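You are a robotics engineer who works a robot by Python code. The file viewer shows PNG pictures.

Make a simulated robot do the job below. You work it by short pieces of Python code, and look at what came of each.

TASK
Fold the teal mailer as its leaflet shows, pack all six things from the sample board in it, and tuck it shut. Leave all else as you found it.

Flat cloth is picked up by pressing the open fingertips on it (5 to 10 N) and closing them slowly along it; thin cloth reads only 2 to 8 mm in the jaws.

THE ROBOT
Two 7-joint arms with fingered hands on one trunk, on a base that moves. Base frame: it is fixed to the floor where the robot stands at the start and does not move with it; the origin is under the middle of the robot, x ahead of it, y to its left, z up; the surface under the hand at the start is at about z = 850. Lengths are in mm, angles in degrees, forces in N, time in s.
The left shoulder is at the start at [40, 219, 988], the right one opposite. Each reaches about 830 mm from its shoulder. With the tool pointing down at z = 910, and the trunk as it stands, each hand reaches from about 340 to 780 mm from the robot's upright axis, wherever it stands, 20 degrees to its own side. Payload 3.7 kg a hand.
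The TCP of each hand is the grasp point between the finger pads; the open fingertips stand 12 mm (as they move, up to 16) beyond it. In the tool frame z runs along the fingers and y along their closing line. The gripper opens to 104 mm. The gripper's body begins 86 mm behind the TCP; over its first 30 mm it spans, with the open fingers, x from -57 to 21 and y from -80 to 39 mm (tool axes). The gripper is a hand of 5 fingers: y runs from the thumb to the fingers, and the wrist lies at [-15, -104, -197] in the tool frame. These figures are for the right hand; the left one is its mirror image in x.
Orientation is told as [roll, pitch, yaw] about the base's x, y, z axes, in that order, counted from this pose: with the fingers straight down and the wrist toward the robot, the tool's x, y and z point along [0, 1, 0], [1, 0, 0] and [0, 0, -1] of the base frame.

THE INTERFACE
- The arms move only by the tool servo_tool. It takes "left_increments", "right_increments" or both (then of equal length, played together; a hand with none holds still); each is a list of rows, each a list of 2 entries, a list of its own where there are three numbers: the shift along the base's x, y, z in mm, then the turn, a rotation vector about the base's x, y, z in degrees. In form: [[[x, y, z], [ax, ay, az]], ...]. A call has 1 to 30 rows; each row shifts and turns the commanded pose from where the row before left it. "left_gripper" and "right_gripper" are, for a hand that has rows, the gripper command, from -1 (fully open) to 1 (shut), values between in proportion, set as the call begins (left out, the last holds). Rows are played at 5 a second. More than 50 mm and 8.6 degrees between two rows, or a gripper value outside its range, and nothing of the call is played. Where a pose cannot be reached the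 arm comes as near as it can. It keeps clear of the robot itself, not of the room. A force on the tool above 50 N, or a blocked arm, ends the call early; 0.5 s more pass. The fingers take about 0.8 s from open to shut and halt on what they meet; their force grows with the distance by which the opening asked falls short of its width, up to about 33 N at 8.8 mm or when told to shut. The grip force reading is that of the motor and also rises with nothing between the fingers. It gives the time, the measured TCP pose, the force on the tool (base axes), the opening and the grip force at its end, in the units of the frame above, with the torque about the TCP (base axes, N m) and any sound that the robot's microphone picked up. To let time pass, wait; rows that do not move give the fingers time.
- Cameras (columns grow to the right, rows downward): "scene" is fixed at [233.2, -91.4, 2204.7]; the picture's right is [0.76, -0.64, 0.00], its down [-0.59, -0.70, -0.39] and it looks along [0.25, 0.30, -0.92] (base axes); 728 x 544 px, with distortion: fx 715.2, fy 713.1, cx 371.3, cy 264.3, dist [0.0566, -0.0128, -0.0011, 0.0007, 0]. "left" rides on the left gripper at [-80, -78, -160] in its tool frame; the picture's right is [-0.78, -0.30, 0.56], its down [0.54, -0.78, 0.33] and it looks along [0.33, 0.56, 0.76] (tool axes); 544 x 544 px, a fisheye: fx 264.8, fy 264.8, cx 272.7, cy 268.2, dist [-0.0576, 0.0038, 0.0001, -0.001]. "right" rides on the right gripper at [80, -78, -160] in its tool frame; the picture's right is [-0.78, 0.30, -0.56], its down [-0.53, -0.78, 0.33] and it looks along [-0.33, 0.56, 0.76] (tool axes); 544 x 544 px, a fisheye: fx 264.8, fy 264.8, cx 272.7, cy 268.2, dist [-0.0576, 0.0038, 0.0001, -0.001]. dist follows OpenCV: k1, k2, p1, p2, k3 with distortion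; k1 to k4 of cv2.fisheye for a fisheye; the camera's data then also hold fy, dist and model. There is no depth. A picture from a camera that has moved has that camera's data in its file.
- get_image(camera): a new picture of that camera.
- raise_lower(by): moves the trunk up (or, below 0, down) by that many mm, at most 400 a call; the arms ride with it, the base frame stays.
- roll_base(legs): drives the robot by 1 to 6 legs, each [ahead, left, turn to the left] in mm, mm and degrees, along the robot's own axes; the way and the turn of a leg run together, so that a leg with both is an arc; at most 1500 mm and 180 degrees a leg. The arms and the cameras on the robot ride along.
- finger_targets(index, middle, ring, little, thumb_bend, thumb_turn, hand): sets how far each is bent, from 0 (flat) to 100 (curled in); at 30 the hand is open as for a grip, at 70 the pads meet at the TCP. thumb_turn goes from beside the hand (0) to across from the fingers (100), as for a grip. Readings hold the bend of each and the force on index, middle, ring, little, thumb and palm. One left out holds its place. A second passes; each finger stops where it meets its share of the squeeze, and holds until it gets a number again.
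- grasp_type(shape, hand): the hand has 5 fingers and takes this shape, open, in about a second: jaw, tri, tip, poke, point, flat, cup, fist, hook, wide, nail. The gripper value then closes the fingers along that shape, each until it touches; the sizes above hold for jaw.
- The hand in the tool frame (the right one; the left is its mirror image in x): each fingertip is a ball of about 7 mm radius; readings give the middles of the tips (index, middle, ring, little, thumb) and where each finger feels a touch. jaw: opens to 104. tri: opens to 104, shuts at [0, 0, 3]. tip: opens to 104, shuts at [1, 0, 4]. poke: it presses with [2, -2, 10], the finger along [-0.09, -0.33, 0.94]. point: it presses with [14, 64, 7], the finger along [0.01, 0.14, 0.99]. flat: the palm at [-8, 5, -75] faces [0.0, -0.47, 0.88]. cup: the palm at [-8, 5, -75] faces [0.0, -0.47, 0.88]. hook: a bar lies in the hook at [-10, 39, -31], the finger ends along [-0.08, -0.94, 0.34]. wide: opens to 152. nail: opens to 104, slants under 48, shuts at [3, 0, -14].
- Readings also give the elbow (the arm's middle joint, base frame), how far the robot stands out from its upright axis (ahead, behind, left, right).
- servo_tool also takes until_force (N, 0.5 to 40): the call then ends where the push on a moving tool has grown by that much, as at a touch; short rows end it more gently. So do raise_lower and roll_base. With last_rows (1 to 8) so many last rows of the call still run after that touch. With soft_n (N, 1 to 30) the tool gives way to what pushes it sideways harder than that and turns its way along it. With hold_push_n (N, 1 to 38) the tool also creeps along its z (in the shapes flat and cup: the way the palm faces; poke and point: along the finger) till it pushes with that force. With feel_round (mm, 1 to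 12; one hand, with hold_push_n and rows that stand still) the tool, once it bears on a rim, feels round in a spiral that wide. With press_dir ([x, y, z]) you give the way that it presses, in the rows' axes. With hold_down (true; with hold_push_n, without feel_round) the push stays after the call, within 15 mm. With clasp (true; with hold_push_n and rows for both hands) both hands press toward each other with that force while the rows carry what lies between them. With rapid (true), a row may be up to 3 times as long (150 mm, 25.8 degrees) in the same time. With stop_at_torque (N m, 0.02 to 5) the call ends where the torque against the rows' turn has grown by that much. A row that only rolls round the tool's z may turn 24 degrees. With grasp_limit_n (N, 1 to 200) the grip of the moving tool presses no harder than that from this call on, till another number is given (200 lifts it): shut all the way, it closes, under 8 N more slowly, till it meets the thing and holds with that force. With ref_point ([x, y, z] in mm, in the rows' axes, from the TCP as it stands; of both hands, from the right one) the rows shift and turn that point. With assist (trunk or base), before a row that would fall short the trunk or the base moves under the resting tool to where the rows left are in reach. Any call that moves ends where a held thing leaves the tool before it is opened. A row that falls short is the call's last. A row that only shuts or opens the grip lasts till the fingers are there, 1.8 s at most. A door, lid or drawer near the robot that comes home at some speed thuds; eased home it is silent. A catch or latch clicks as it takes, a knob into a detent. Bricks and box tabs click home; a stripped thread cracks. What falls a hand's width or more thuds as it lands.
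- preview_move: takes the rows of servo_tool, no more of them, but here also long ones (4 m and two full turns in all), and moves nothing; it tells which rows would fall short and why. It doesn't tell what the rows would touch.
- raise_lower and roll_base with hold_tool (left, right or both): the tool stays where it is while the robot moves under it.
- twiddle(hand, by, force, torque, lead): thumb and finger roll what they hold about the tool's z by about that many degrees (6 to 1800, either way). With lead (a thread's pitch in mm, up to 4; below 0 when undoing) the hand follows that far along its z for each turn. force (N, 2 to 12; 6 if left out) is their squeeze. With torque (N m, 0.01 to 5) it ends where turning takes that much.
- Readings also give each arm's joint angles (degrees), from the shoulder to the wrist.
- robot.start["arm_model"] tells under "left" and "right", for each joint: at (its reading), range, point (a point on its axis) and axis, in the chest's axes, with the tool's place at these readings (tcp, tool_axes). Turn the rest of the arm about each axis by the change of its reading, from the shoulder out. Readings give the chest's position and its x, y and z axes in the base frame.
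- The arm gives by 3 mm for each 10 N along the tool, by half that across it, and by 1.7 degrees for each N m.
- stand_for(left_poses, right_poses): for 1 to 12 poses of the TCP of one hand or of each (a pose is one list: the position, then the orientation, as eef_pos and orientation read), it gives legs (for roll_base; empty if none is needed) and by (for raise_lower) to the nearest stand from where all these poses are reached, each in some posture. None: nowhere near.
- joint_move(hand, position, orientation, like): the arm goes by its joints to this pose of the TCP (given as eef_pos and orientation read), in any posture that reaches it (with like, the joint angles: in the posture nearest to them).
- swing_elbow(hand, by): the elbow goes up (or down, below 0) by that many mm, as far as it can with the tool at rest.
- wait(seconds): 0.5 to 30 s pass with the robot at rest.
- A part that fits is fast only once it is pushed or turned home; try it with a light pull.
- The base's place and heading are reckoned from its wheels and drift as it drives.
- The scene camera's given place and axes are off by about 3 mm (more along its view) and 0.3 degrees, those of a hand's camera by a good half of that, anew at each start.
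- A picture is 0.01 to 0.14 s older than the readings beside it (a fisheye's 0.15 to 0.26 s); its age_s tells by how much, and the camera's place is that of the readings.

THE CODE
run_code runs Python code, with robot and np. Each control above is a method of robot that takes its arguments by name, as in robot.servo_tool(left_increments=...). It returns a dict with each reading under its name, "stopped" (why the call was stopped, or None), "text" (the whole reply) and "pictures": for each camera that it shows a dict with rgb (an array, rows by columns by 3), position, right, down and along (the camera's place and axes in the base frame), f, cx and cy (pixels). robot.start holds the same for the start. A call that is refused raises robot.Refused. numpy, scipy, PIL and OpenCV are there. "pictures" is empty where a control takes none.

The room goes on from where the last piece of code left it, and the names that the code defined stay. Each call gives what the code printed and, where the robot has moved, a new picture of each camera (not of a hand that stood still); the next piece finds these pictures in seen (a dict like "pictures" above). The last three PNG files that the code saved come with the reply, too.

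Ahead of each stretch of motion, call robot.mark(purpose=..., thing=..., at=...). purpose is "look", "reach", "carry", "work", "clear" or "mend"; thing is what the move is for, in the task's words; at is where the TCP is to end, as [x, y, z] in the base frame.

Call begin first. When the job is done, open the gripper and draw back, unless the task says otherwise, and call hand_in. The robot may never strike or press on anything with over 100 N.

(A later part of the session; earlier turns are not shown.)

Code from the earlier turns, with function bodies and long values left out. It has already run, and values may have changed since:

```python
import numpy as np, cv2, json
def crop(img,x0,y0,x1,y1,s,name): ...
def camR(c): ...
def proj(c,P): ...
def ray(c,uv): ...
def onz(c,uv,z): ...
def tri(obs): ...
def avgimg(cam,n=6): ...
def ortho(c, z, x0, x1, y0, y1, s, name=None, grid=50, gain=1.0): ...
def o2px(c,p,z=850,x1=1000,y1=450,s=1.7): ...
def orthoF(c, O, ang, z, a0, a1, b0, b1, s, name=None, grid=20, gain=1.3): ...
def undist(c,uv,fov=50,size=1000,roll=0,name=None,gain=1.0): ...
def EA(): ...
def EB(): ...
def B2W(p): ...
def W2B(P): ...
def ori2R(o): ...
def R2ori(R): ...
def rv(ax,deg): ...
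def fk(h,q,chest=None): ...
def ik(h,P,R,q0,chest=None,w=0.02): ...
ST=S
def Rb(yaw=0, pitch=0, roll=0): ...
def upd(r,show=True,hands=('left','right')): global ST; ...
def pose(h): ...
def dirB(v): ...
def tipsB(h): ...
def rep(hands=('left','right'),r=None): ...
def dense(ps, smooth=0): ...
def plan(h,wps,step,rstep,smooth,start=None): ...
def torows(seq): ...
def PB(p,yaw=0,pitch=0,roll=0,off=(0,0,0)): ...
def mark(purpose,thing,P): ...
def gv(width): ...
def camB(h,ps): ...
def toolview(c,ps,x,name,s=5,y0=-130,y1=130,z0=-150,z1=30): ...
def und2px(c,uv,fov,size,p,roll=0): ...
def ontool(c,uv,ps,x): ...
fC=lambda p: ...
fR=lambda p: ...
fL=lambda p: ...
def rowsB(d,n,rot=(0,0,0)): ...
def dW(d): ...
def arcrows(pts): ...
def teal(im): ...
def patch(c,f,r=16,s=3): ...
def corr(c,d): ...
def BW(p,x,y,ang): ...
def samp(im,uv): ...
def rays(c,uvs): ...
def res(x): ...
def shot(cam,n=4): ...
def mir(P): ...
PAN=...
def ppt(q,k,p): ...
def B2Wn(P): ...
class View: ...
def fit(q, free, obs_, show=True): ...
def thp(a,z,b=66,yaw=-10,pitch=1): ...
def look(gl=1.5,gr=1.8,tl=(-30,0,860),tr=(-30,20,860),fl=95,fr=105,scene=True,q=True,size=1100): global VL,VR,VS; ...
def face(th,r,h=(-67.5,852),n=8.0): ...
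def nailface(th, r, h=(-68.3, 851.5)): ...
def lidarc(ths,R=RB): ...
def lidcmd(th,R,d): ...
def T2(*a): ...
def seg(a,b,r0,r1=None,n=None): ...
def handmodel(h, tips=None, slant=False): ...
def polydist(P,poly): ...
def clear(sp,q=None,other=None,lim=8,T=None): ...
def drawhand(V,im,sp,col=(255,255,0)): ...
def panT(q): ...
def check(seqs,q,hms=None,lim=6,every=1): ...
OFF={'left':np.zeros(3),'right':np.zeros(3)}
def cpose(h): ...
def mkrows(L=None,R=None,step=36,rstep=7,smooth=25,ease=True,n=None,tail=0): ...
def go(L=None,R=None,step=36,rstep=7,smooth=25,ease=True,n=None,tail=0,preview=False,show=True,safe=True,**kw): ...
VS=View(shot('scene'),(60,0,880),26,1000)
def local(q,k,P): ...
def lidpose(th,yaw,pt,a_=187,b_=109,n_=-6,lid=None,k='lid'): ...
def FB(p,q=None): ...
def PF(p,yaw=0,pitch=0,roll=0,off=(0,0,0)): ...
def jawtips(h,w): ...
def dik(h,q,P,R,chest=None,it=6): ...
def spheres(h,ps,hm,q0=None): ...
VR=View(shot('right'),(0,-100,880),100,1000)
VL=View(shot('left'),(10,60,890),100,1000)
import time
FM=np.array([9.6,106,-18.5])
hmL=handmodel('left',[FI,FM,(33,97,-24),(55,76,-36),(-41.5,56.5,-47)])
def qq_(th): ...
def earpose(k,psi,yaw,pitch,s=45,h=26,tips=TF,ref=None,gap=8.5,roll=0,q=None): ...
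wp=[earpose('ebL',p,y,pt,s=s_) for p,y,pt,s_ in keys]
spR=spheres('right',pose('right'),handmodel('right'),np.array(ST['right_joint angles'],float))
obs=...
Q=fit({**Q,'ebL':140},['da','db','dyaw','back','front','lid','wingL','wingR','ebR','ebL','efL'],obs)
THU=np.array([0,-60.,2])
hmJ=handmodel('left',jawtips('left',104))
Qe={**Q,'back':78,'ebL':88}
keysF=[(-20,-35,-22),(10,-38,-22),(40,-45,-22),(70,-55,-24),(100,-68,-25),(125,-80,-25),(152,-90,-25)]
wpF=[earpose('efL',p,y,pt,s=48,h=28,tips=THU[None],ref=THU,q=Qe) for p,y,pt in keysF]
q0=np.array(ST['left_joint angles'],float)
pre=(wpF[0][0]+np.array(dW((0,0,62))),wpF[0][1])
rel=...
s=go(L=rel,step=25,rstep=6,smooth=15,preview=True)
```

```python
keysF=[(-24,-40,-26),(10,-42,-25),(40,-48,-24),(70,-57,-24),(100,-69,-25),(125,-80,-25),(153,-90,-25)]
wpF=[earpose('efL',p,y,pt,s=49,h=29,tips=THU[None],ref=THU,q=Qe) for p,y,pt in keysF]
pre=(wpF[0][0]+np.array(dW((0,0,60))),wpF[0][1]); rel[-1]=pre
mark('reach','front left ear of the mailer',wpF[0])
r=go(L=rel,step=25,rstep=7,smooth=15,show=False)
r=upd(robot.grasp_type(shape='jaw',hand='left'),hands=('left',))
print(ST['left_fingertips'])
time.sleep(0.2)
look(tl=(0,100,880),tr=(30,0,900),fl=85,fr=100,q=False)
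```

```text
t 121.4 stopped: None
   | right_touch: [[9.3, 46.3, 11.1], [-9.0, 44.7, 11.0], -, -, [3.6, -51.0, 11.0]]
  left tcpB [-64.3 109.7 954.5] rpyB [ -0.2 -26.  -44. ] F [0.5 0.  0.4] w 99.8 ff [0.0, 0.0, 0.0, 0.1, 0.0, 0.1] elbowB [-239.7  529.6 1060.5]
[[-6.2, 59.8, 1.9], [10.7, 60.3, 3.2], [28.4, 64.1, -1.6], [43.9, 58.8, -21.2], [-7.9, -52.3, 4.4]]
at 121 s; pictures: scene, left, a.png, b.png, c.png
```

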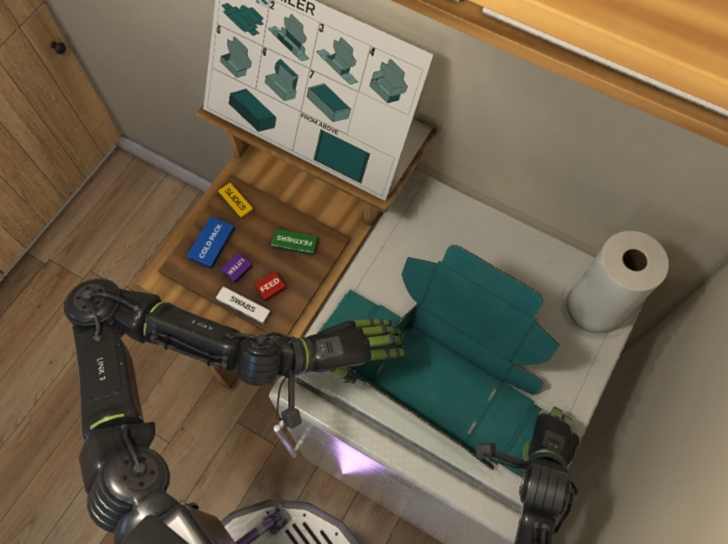

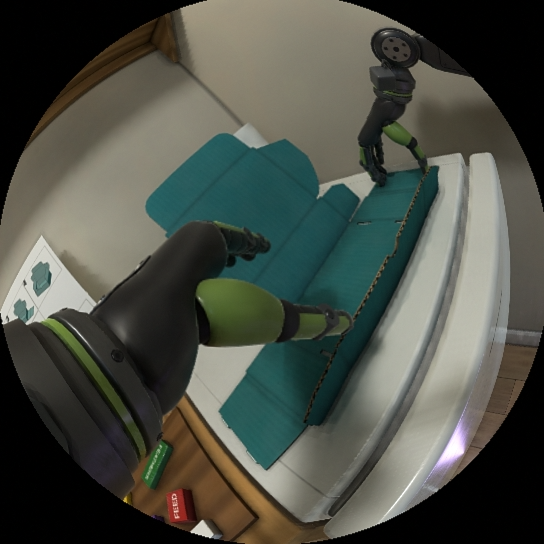

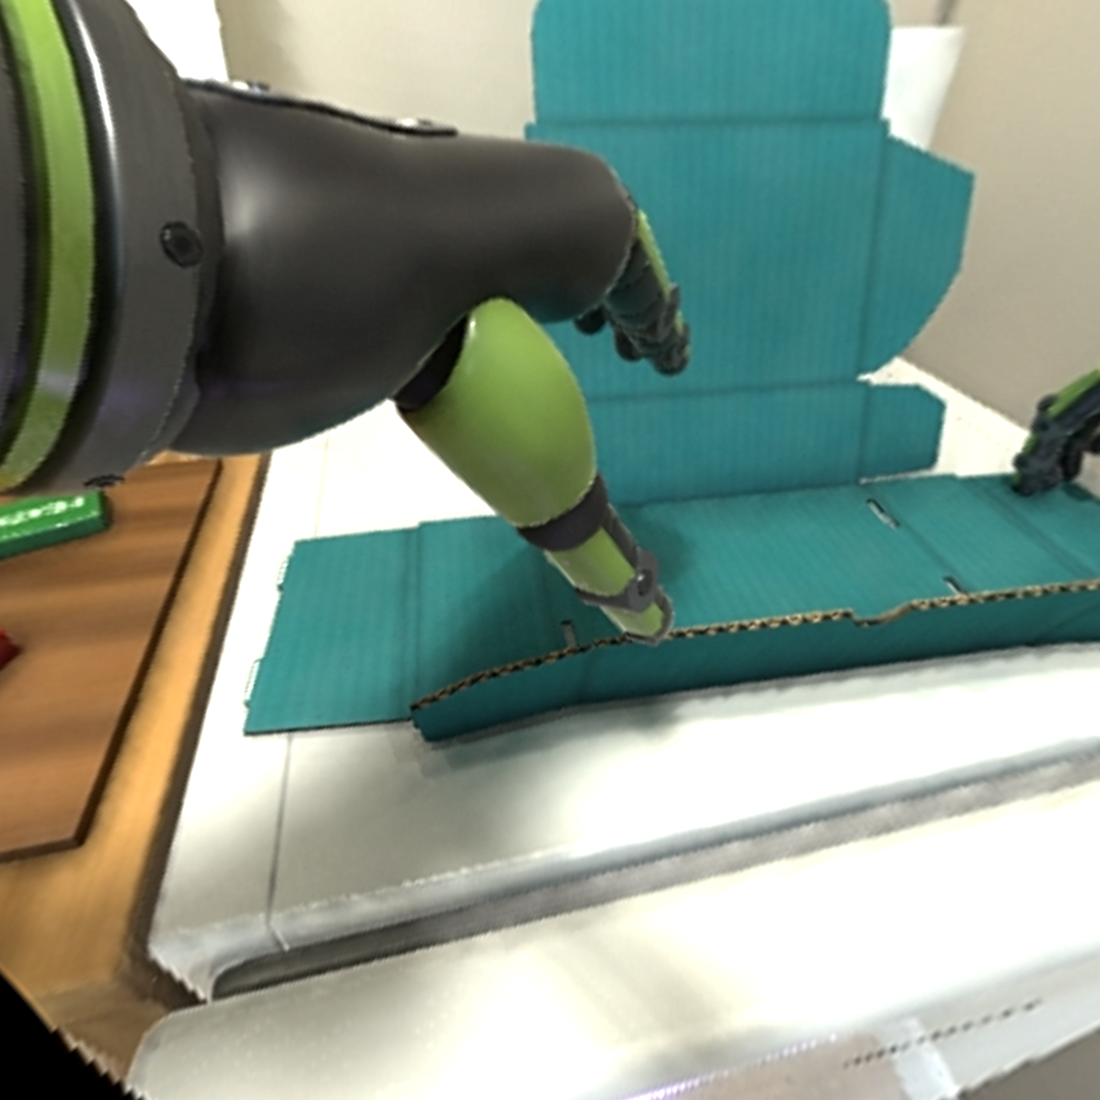

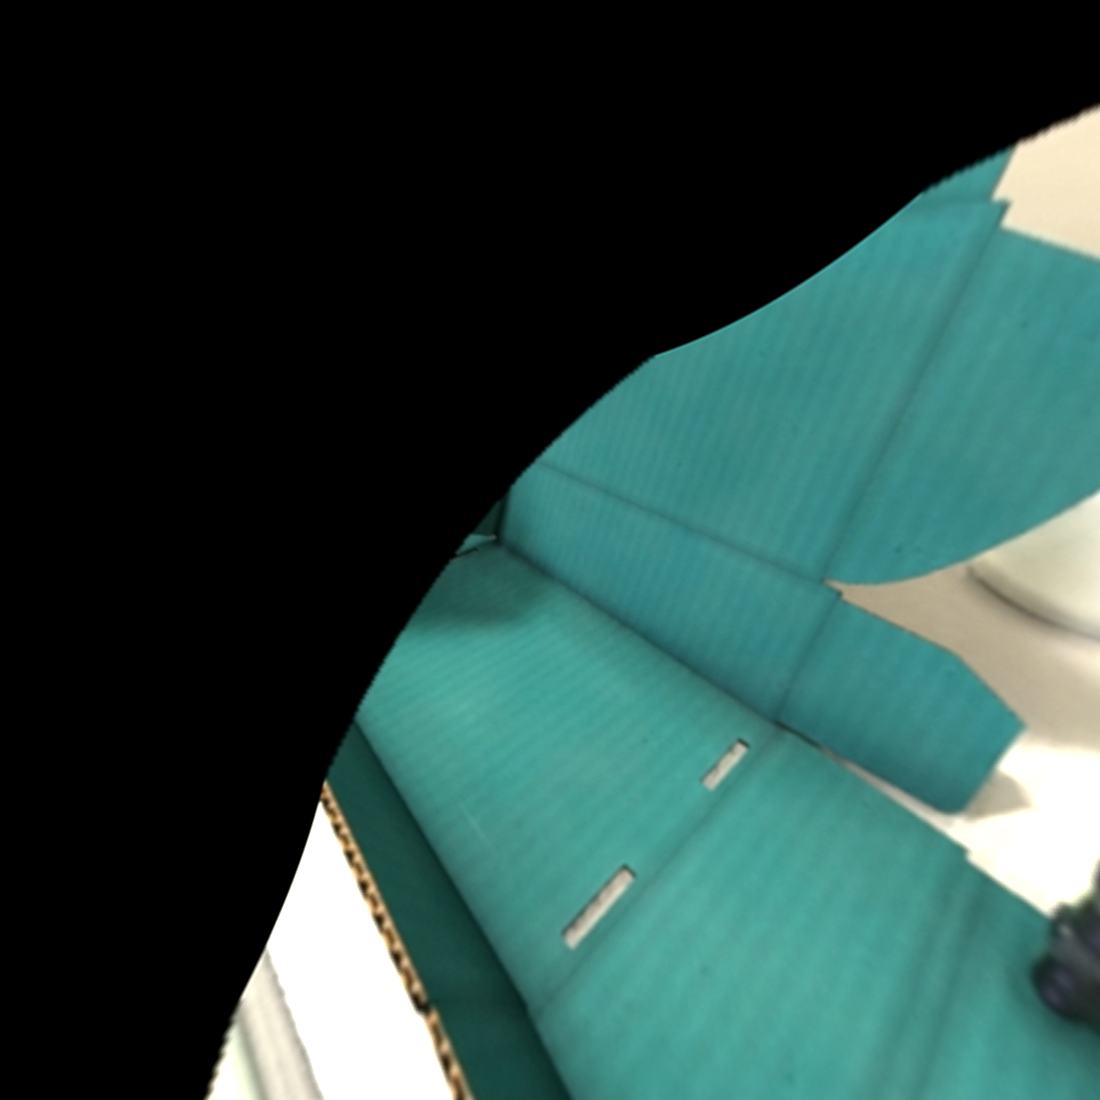

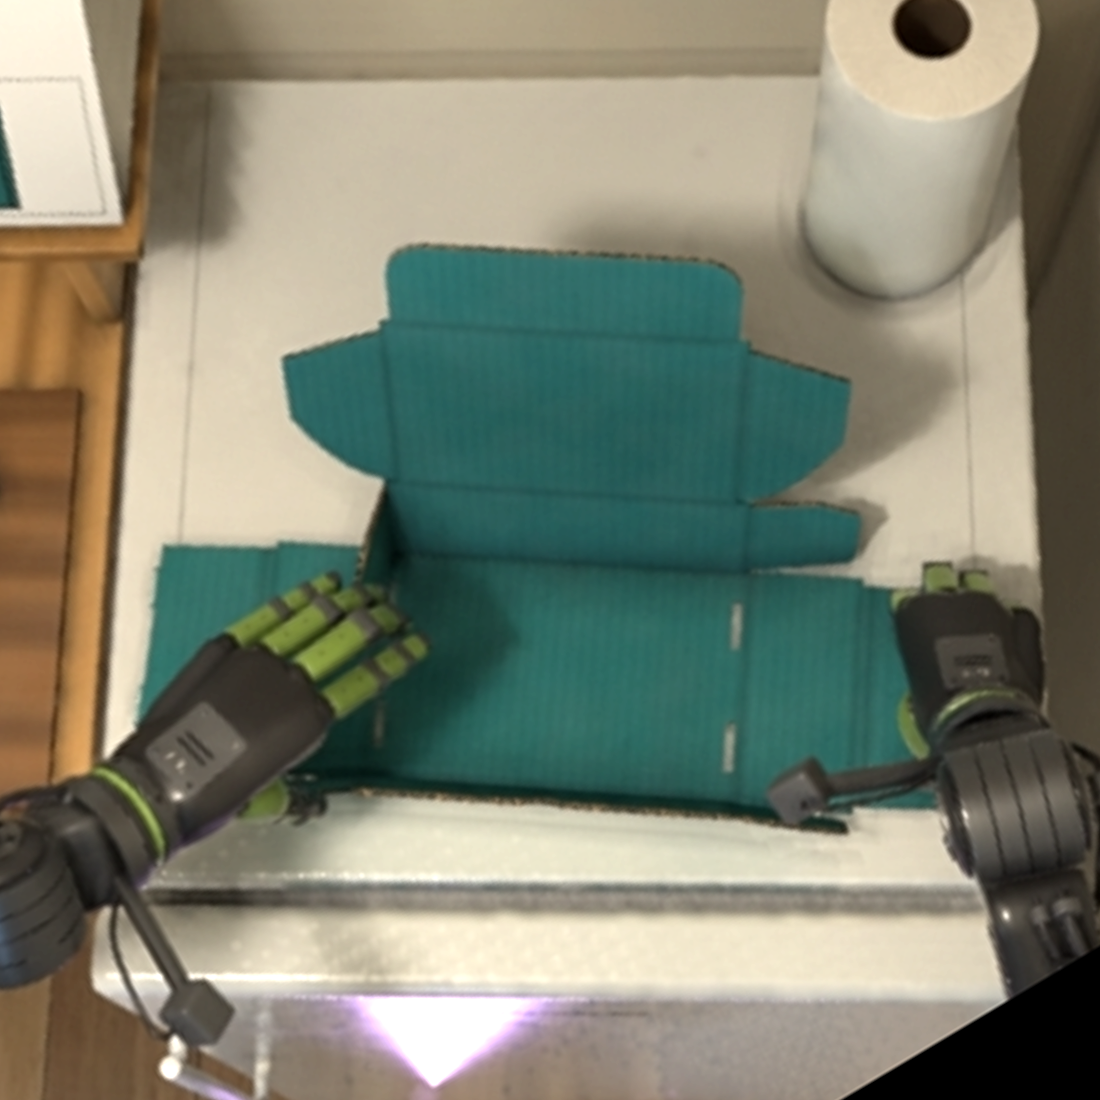

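```python
Q['ebL']=80; Qe={**Q}
keysF=[(-24,-44,-28),(10,-46,-27),(40,-52,-26),(70,-60,-25),(100,-70,-25),(125,-80,-25),(153,-90,-25)]
wpF=[earpose('efL',p,y,pt,s=49,h=29,tips=THU[None],ref=THU,q=Qe) for p,y,pt in keysF]
q0=np.array(ST['left_joint angles'],float)
for (p,*_),w in zip(keysF,wpF):
    qq={**Qe,'efL':max(p,-8)}
    print(p,W2B(w[0]),clear(spheres('left',w,hmJ,q0),qq,spR,lim=12),q0.round())
VS.img('c.png',Q)
```

```text
-24 [-67.9 108.5 900.1] thumb/efL:10 thumbtip/fridge:12 [ 45.  71. -62. 133.  21. -37.  57.]
10 [-42.1 113.5 908. ] thumb/efL:0 thumbtip/efL:0 [ 51.  72. -65. 127.  33. -32.  47.]
40 [-23.2 101.4 915.1] thumb/efL:2 thumbtip/efL:0 [ 61.  69. -71. 120.  52. -28.  29.]
70 [-13.5  77.8 919.9] thumb/efL:2 thumbtip/efL:0 [ 70.  65. -78. 112.  74. -26.   6.]
100 [-17.7  49.2 922. ] thumb/efL:3 thumbtip/efL:0 [ 74.  60. -81. 106.  98. -27. -20.]
125 [-32.8  26.8 920.5] thumb/efL:3 thumbtip/efL:-1 [ 72.  55. -78. 101. 112. -33. -38.]
153 [-57.9   9.1 915.7] thumb/efL:3 thumbtip/efL:-1 [ 70.  51. -75.  98. 119. -40. -49.]
at 121 s; pictures: c.png
```

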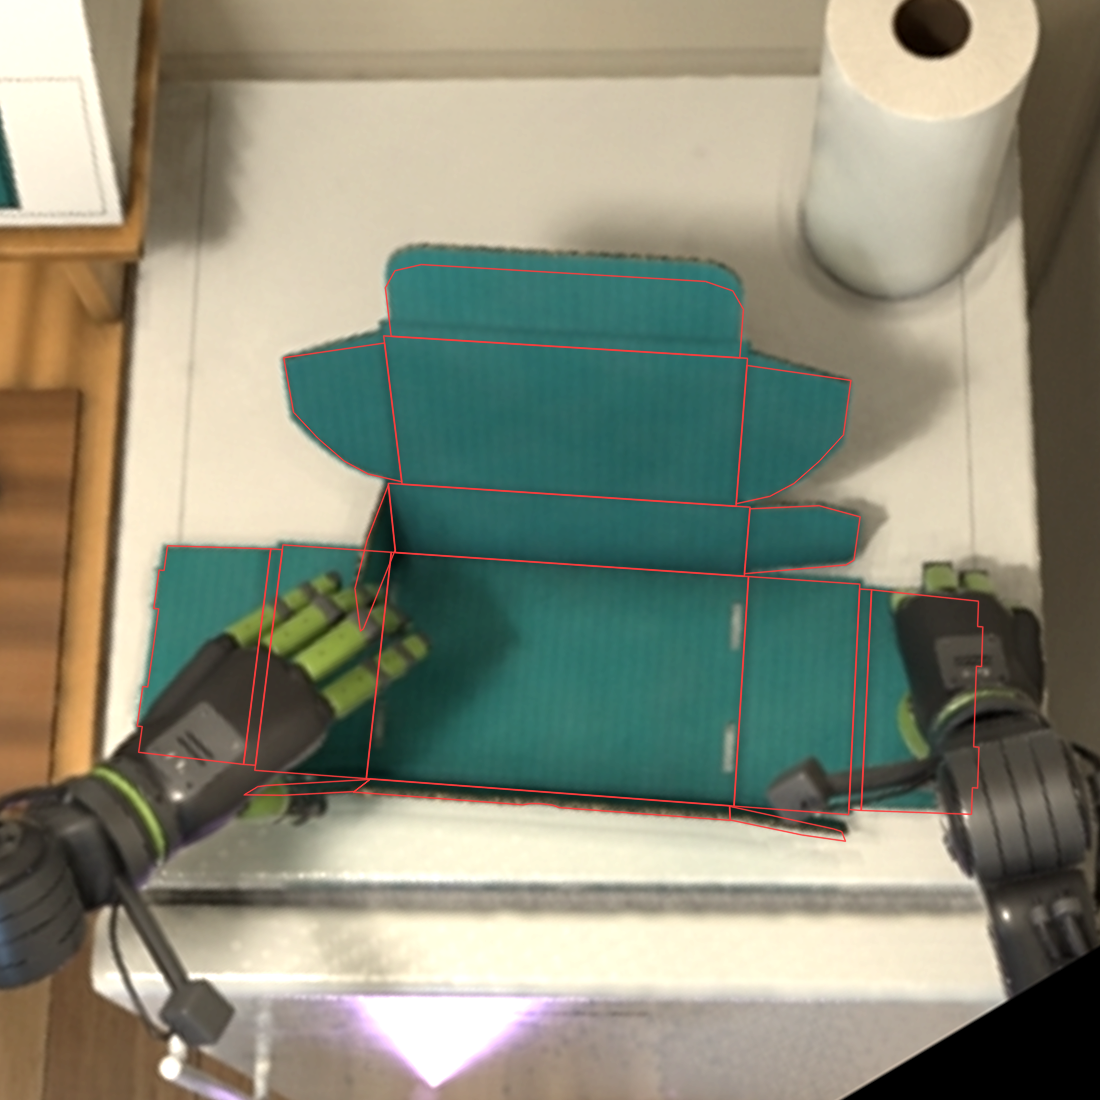

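```python
Q.update(lid=0,wingL=8,wingR=0)
mark('work','front left ear of the mailer',wpF[-1])
r=go(L=wpF,step=15,rstep=5,smooth=8,tail=3)
print(ST['left_fingertips'])
time.sleep(0.3)
look(tl=(-20,80,880),tr=(0,0,880),fl=70,fr=100,q=False)
```

```text
t 125.6 stopped: None
   | left_mean force: [0.26, 0.49, 0.47]
   | left_touch: [-, -, -, -, [-7.2, -54.2, 5.0]]
   | right_mean force: [-0.36, -0.57, 25.86]
   | right_touch: [[8.8, 46.5, 10.4], [-9.4, 44.2, 11.4], -, -, [3.3, -52.3, 11.3]]
   | left joints allow a turn about the tool's z of: [150.0, -20.0]
  left tcpB [-55.8  11.5 916. ] rpyB [  0.1 -24.9 -94.2] F [0.2 0.2 0.2] w 93.3 ff [0.1, 0.0, 0.0, 0.1, 0.5, 0.1] elbowB [-171.5  442.5 1032. ]
[[-6.1, 58.9, 3.0], [10.9, 58.2, 3.5], [27.3, 59.8, 0.0], [43.2, 56.6, -18.3], [-1.4, -56.6, 1.8]]
at 130 s; pictures: scene, left, a.png, b.png, c.png
```

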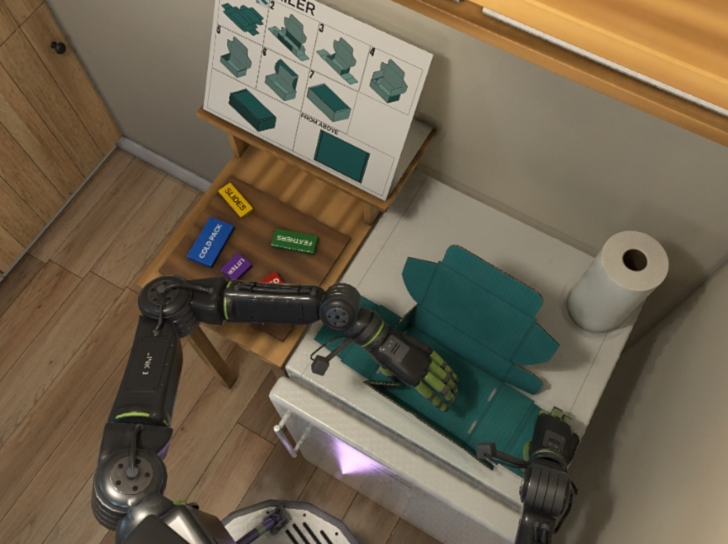

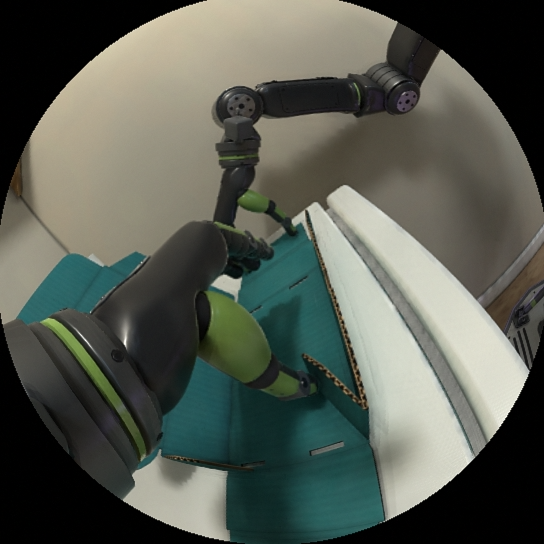

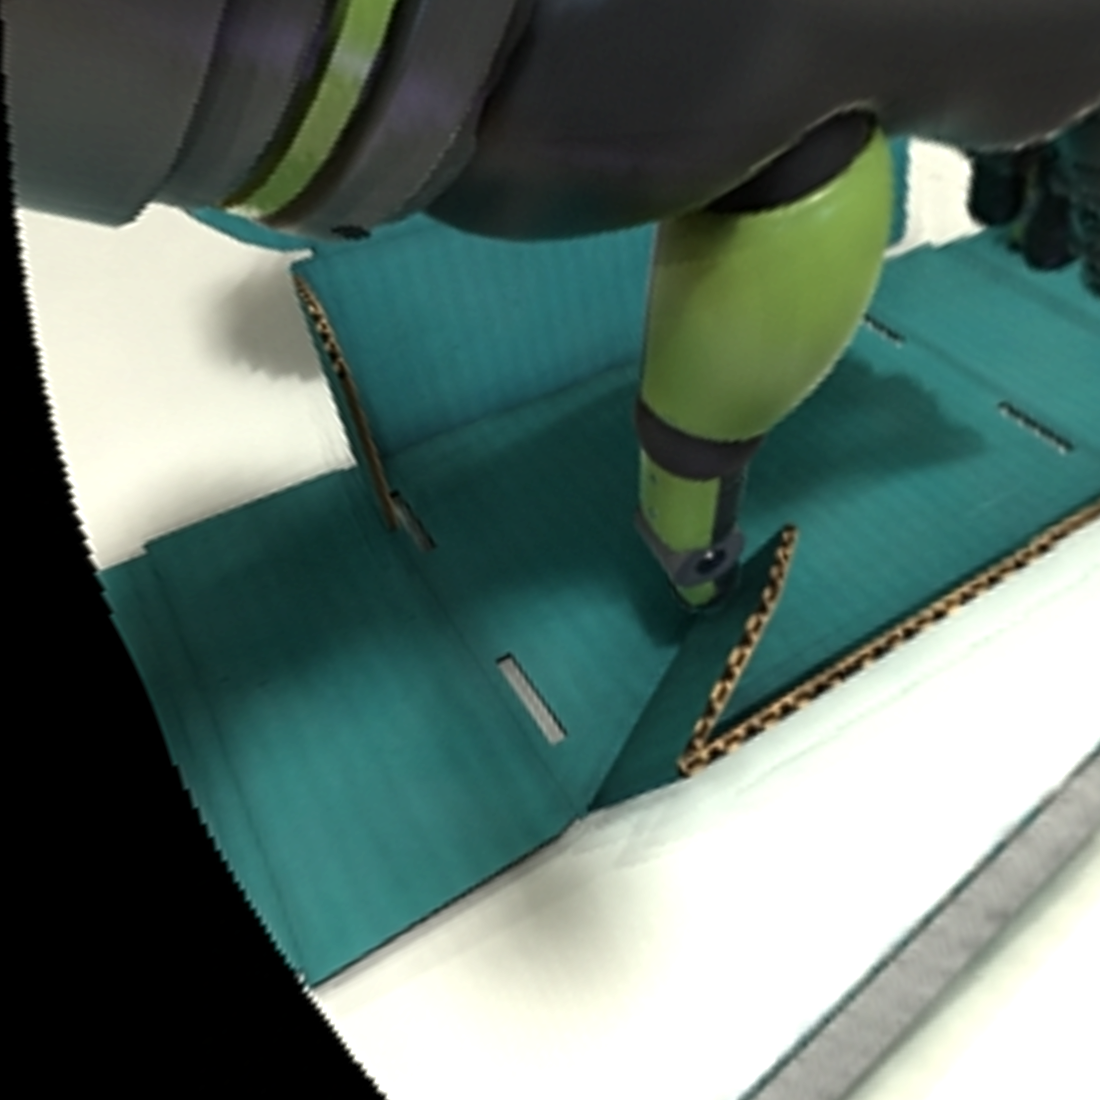

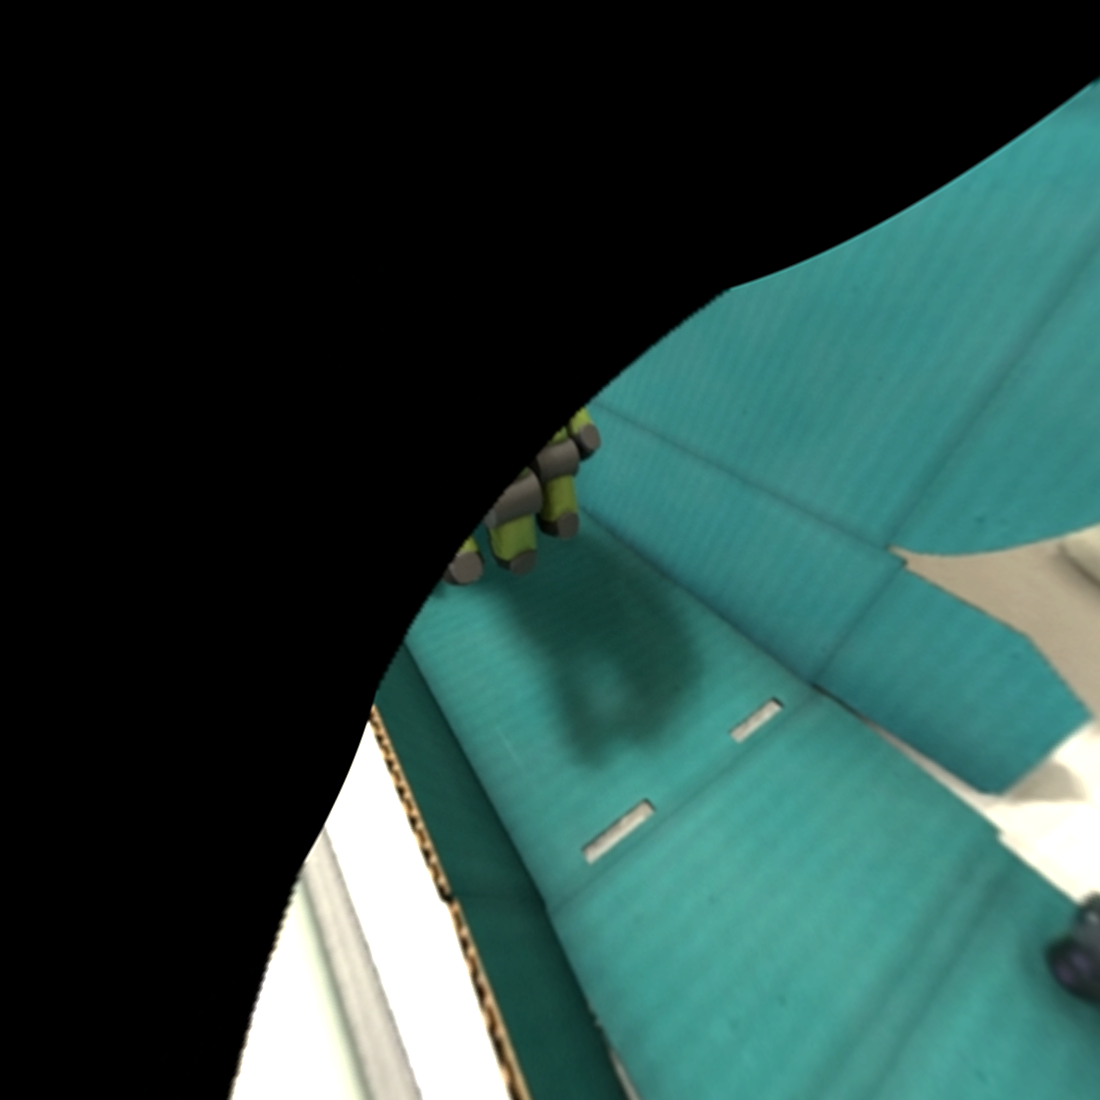

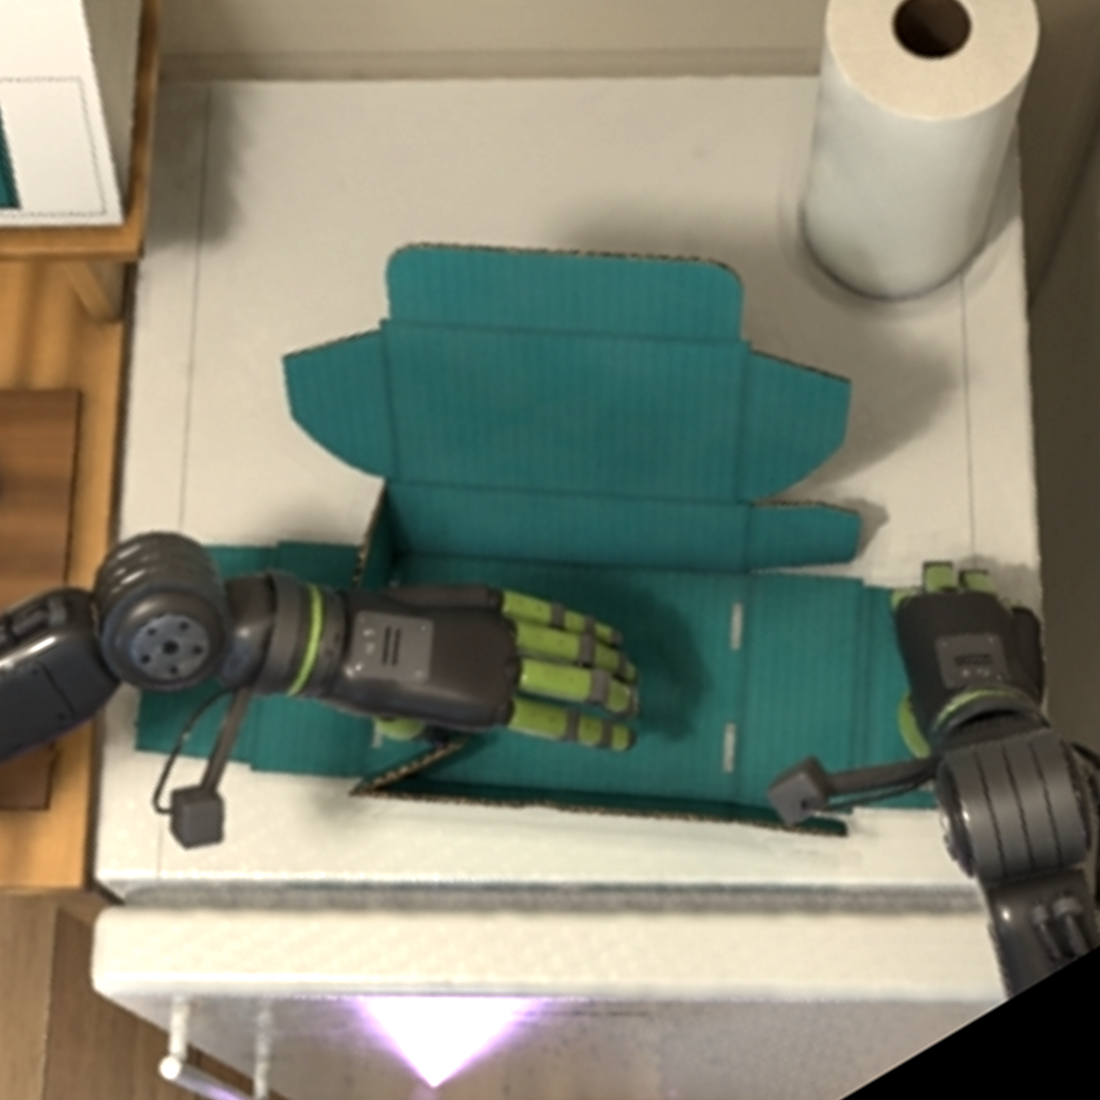

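```python
def touchpose(h,k,q,P,R,hm,parts=None):
    # shift pose along panel k's normal until the hand model just touches the outer face
    Rk,tk=panT(q)[k]; n=np.array(dW(Rk[:,2]))
    S=np.vstack([v for kk,v in hm.items() if (parts is None and kk not in('wrist','cam','palm')) or (parts and kk in parts)])
    for d in np.arange(-30,15,0.5):
        C=W2B(P+d*n+S[:,:3]@R.T)
        if (polydist((C-tk)@Rk,PAN[k][3])-S[:,3]).min()<=0: break
    return (P+d*n,R)
hmRJ=handmodel('right',jawtips('right',104)); IR=np.array([6,59.3,3.])
Qe={**Q,'efL':82}
keysB=[(-10,14,4,53,24),(15,24,4,52,22),(40,35,4,51,20),(65,46,4,50,18),(90,52,4,50,16),(115,46,4,50,15),(135,36,3,51,15),(153,24,3,52,15)]
wpB=[]
q0=np.array(ST['right_joint angles'],float)
holdL=PF((-3,197,864),-14)
spL=spheres('left',holdL,handmodel('left',jawtips('left',76)),np.array(ST['left_joint angles'],float))
for p,y,pt,s_,h_ in keysB:
    qq={**Qe,'ebR':p}
    w=earpose('ebR',p,y,pt,s=s_,h=h_,tips=IR[None],ref=IR,q=Qe); w=touchpose('right','ebR',qq,*w,hmRJ,['index','indextip','middle','middletip','ring','ringtip']); wpB.append(w)
    print(p,W2B(w[0]),local(qq,'ebR',W2B(w[0]+w[1]@IR)).round(),clear(spheres('right',w,hmRJ,q0),qq,spL,lim=9),q0.round(),W2B(fk('right',q0)[2][3]).round())
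print(clear(spL,Qe,None,10))
```

```text
-10 [  32.4 -180.4  869.2] [  93. -157.  -25.] index/ebR:0 indextip/fridge:4 middletip/fridge:4 ringtip/fridge:8 [ 62.   9. -39.  62.  40. -77.   1.] [-331. -251.  986.]
15 [  11.8 -196.8  876. ] [  91. -156.  -24.] index/ebR:0 [ 61.  13. -38.  65.  48. -80. -10.] [-344. -272.  984.]
40 [  -6.3 -201.7  883. ] [  89. -155.  -22.] index/ebR:0 [ 61.  15. -37.  66.  55. -82. -22.] [-351. -284.  986.]
65 [ -18.6 -192.9  888.8] [  87. -154.  -18.] index/ebR:0 indextip/ebR:8 [ 62.  15. -37.  66.  61. -86. -32.] [-350. -285.  989.]
90 [ -24.3 -172.1  891.2] [  85. -154.  -14.] index/ebR:0 indextip/ebR:4 middle/ebR:8 [ 62.  14. -37.  67.  63. -87. -35.] [-346. -279.  989.]
115 [ -27.6 -143.5  890.3] [  84. -154.  -11.] index/ebR:0 indextip/ebR:2 middle/ebR:3 middletip/ebR:7 [ 60.  13. -39.  73.  59. -86. -24.] [-348. -272.  978.]
135 [ -26.4 -118.   886.6] [  84. -155.   -9.] index/ebR:0 indextip/ebR:0 middle/ebR:0 middletip/ebR:2 ring/ebR:8 ringtip/ebR:7 [ 58.  12. -40.  79.  51. -84.  -9.] [-351. -264.  965.]
153 [-22.4 -95.8 883. ] [  84. -156.   -9.] index/ebR:1 indextip/ebR:1 middle/ebR:0 middletip/ebR:1 ring/ebR:5 ringtip/ebR:4 littletip/ebR:8 [ 56.   9. -43.  82.  42. -85.   6.] [-347. -249.  958.]
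index/sideL:9 index/ridgeL:8 index/inL:8 indextip/fridge:3 indextip/sideL:3 indextip/ridgeL:0 indextip/inL:0 middle/fridge:10 middle/inL:7 middletip/fridge:3 middletip/inL:0 ringtip/fridge:7 ringtip/inL:4 thumb/inL:9 thumbtip/fridge:4 thumbtip/inL:1
at 130 s; pictures: none, as the robot has not moved
```

```python
holdL=PF((-5,190,872),-52)
relL=[earpose('efL',p,y,pt,s=49,h=h_,tips=THU[None],ref=THU,q=Q,gap=g) for p,y,pt,h_,g in [(125,-82,-25,31,9),(95,-75,-24,38,10),(72,-70,-22,52,14)]]+[PF((-12,160,948),-60,-12),PF((-6,187,905),-53,-2),holdL]
s=go(L=relL,step=24,rstep=6,smooth=12,preview=True)
check(s,{**Qe,'efL':82},{'left':handmodel('left',jawtips('left',90))},lim=6)
```

```text
12 rows; every row is in reach
3 left thumb/efL:-6 thumbtip/efL:1
4 left thumb/efL:4 thumbtip/efL:0
at 132 s; pictures: scene
```

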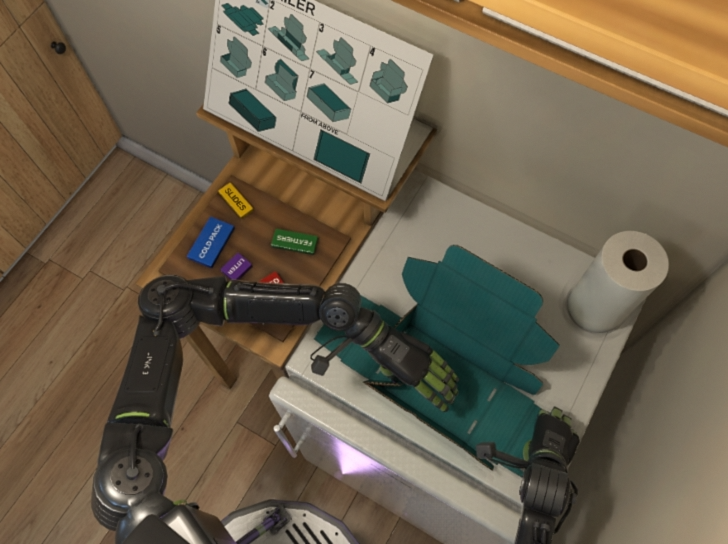

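```python
mark('reach','left side panel of the mailer, to hold it down',PF((-5,190,864),-52))
r=go(L=relL,step=24,rstep=6,smooth=12,left_gripper=gv(76),show=False)
r=upd(robot.servo_tool(left_increments=rowsB((0,0,-6),2)+[[[0,0,0],[0,0,0]]]*3,hold_push_n=18,hold_down=True))
look(tl=(0,80,880),tr=(20,-60,880),fl=80,fr=100,q=True)
```

```text
t 136.4 stopped: None
   | left_mean force: [0.51, 0.06, 17.8]
   | left_touch: [-, [8.1, 43.6, 10.7], -, -, [-3.6, -53.1, 9.8]]
   | right_mean force: [1.91, 0.42, 24.36]
   | right_touch: [[8.6, 48.0, 10.7], [-9.2, 45.2, 10.6], -, -, [3.1, -50.6, 10.7]]
   | left joints allow a turn about the tool's z of: [170.0, -160.0]
  left tcpB [  0.  182.4 863.3] rpyB [  0.4  -0.6 -55.8] F [-1.   2.2 19.6] w 74.7 ff [0.0, 7.0, 0.0, 0.0, 11.6, 0.0] elbowB [-217.7  514.1 1081.1]
  right tcpB [ -22.7 -210.6  864.1] rpyB [ 0.  -0.4  3.7] F [ 2.2  0.  23.2] w 75.0 ff [1.2, 7.9, 0.1, 0.1, 15.1, 0.0] elbowB [-387.5 -295.8  943.1]
at 136 s; pictures: scene, left, a.png, b.png, c.png
```

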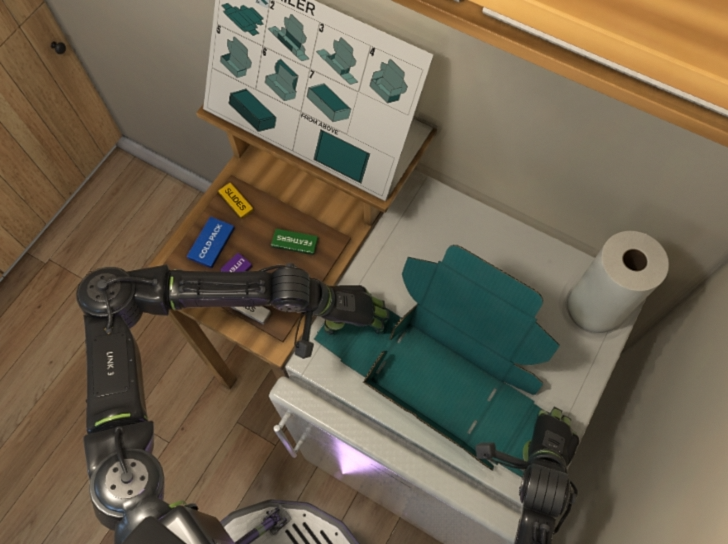

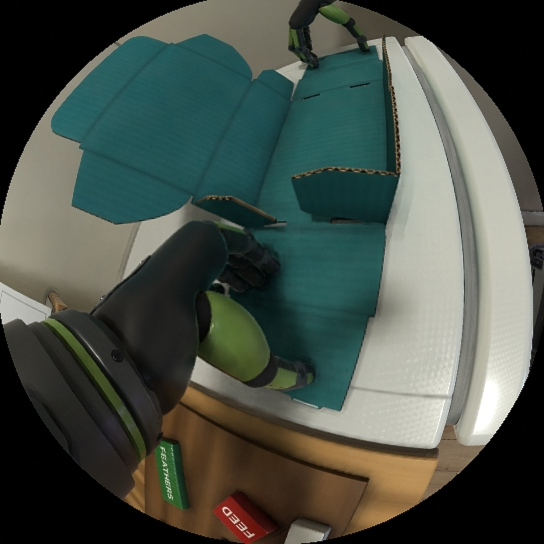

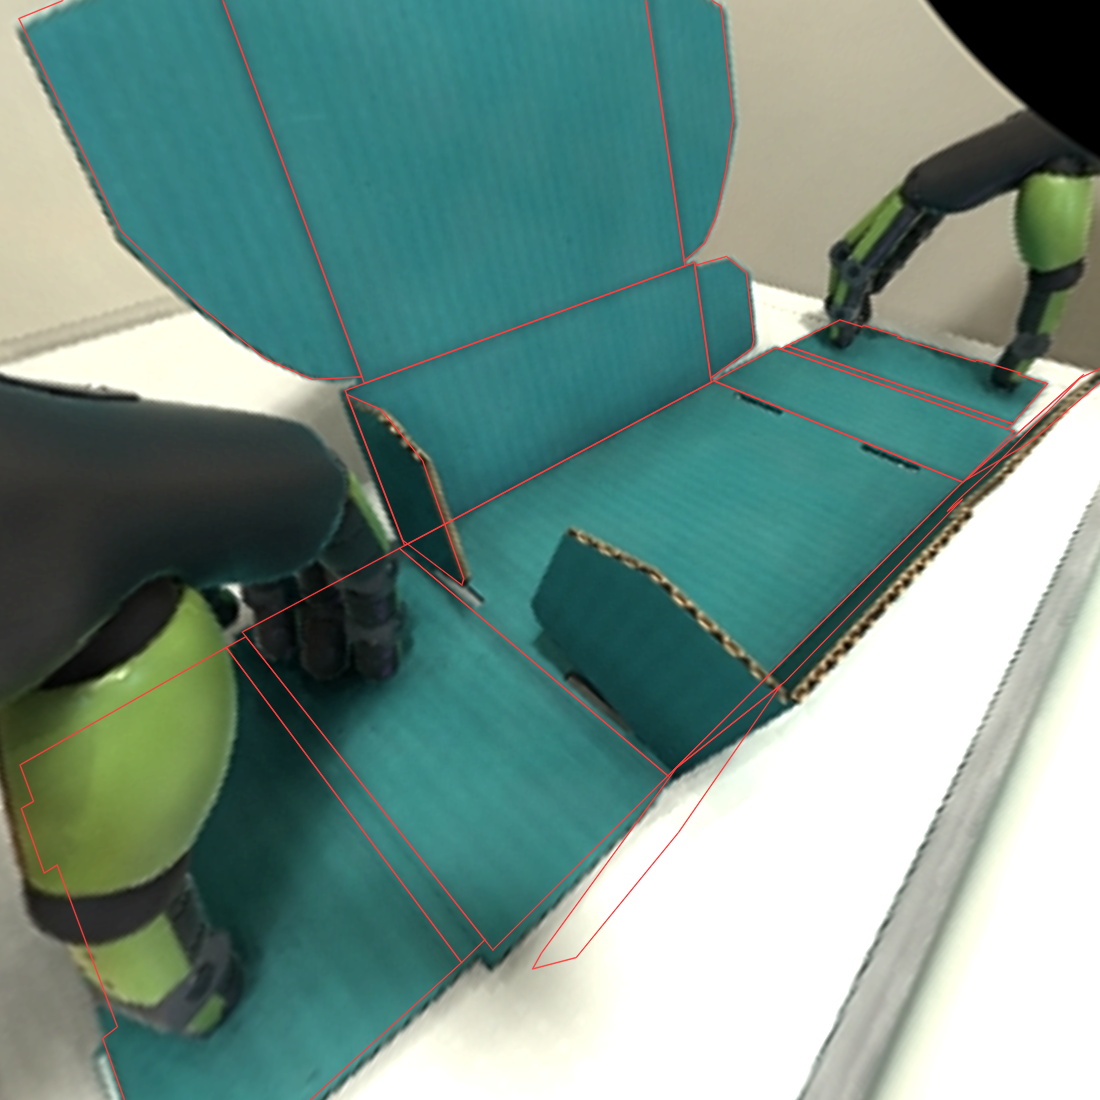

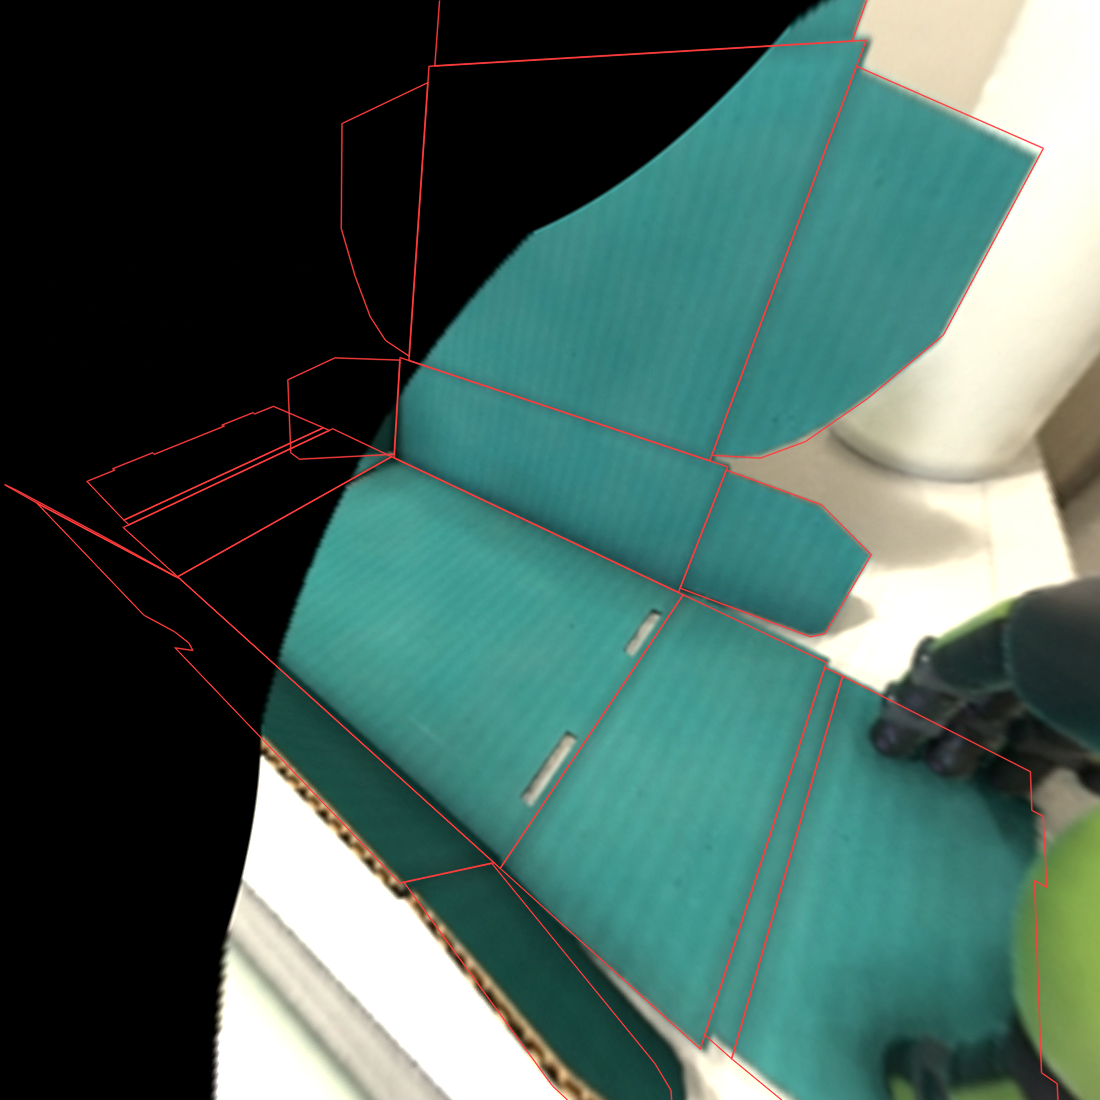

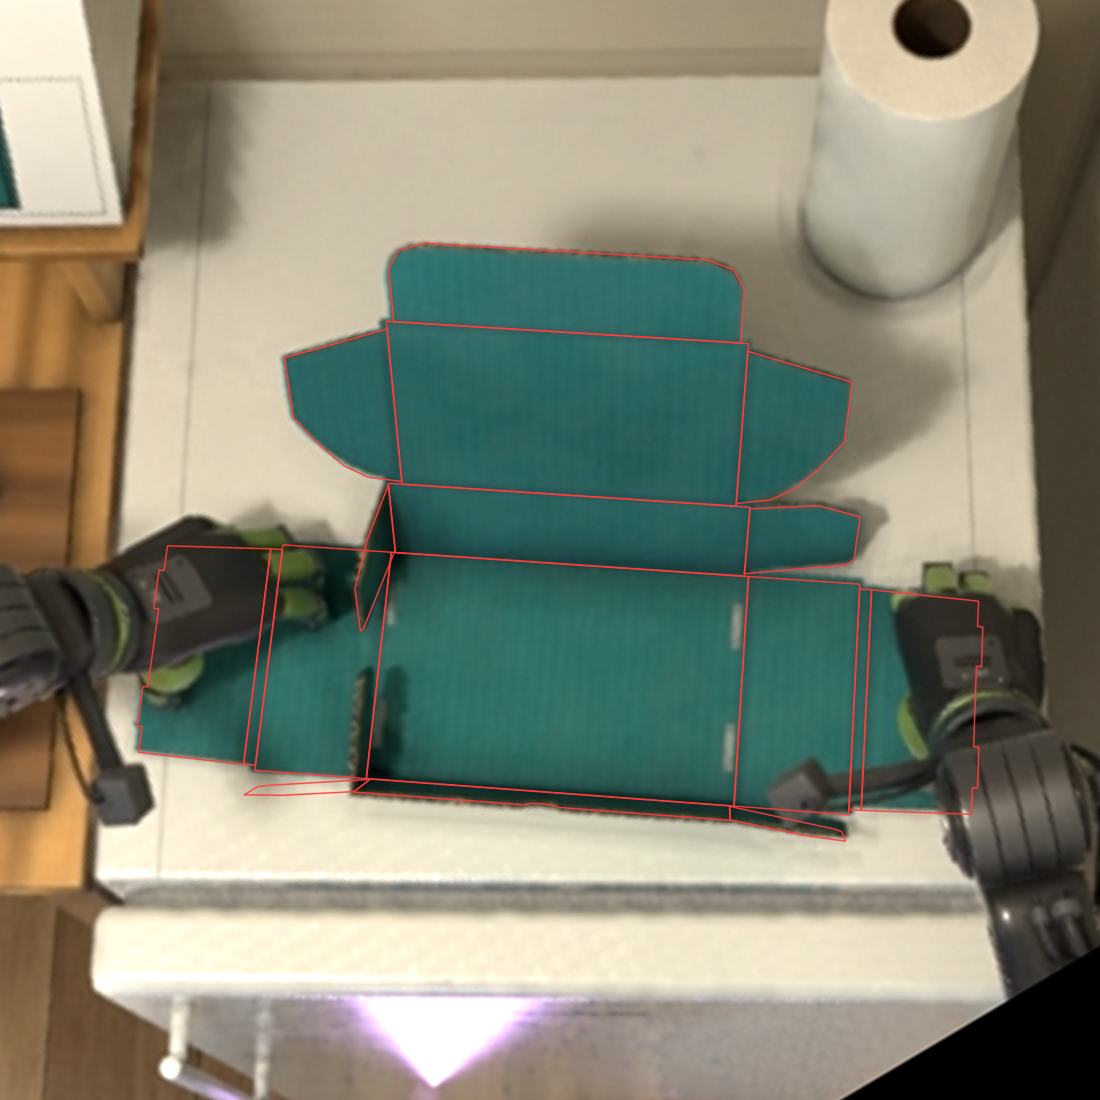

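```python
Q.update(efL=90,front=68.5); Qe={**Q}
OFF['right']=np.array([0,0,-0.46*23.5])
wpB[0]=(wpB[0][0]+np.array([0,0,5.]),wpB[0][1]); wpB[1]=(wpB[1][0]+np.array([0,0,2.]),wpB[1][1])
st=(wpB[0][0]+np.array(dW((5,0,0))),wpB[0][1])
app=[PB((-20,-212,884),4),PB((22,-214,886),8,2),(st[0]+np.array(dW((2,-24,3))),st[1]),st]
s=go(R=app,step=22,rstep=6,smooth=10,preview=True)
check(s,Q,{'right':hmRJ},lim=6)
```

```text
6 rows; every row is in reach
1 right indextip/fridge:3 indextip/inR:0 middletip/fridge:3 middletip/inR:0 ringtip/inR:4 thumbtip/fridge:4 thumbtip/inR:1
6 right index/wingR:6
at 136 s; pictures: scene
```

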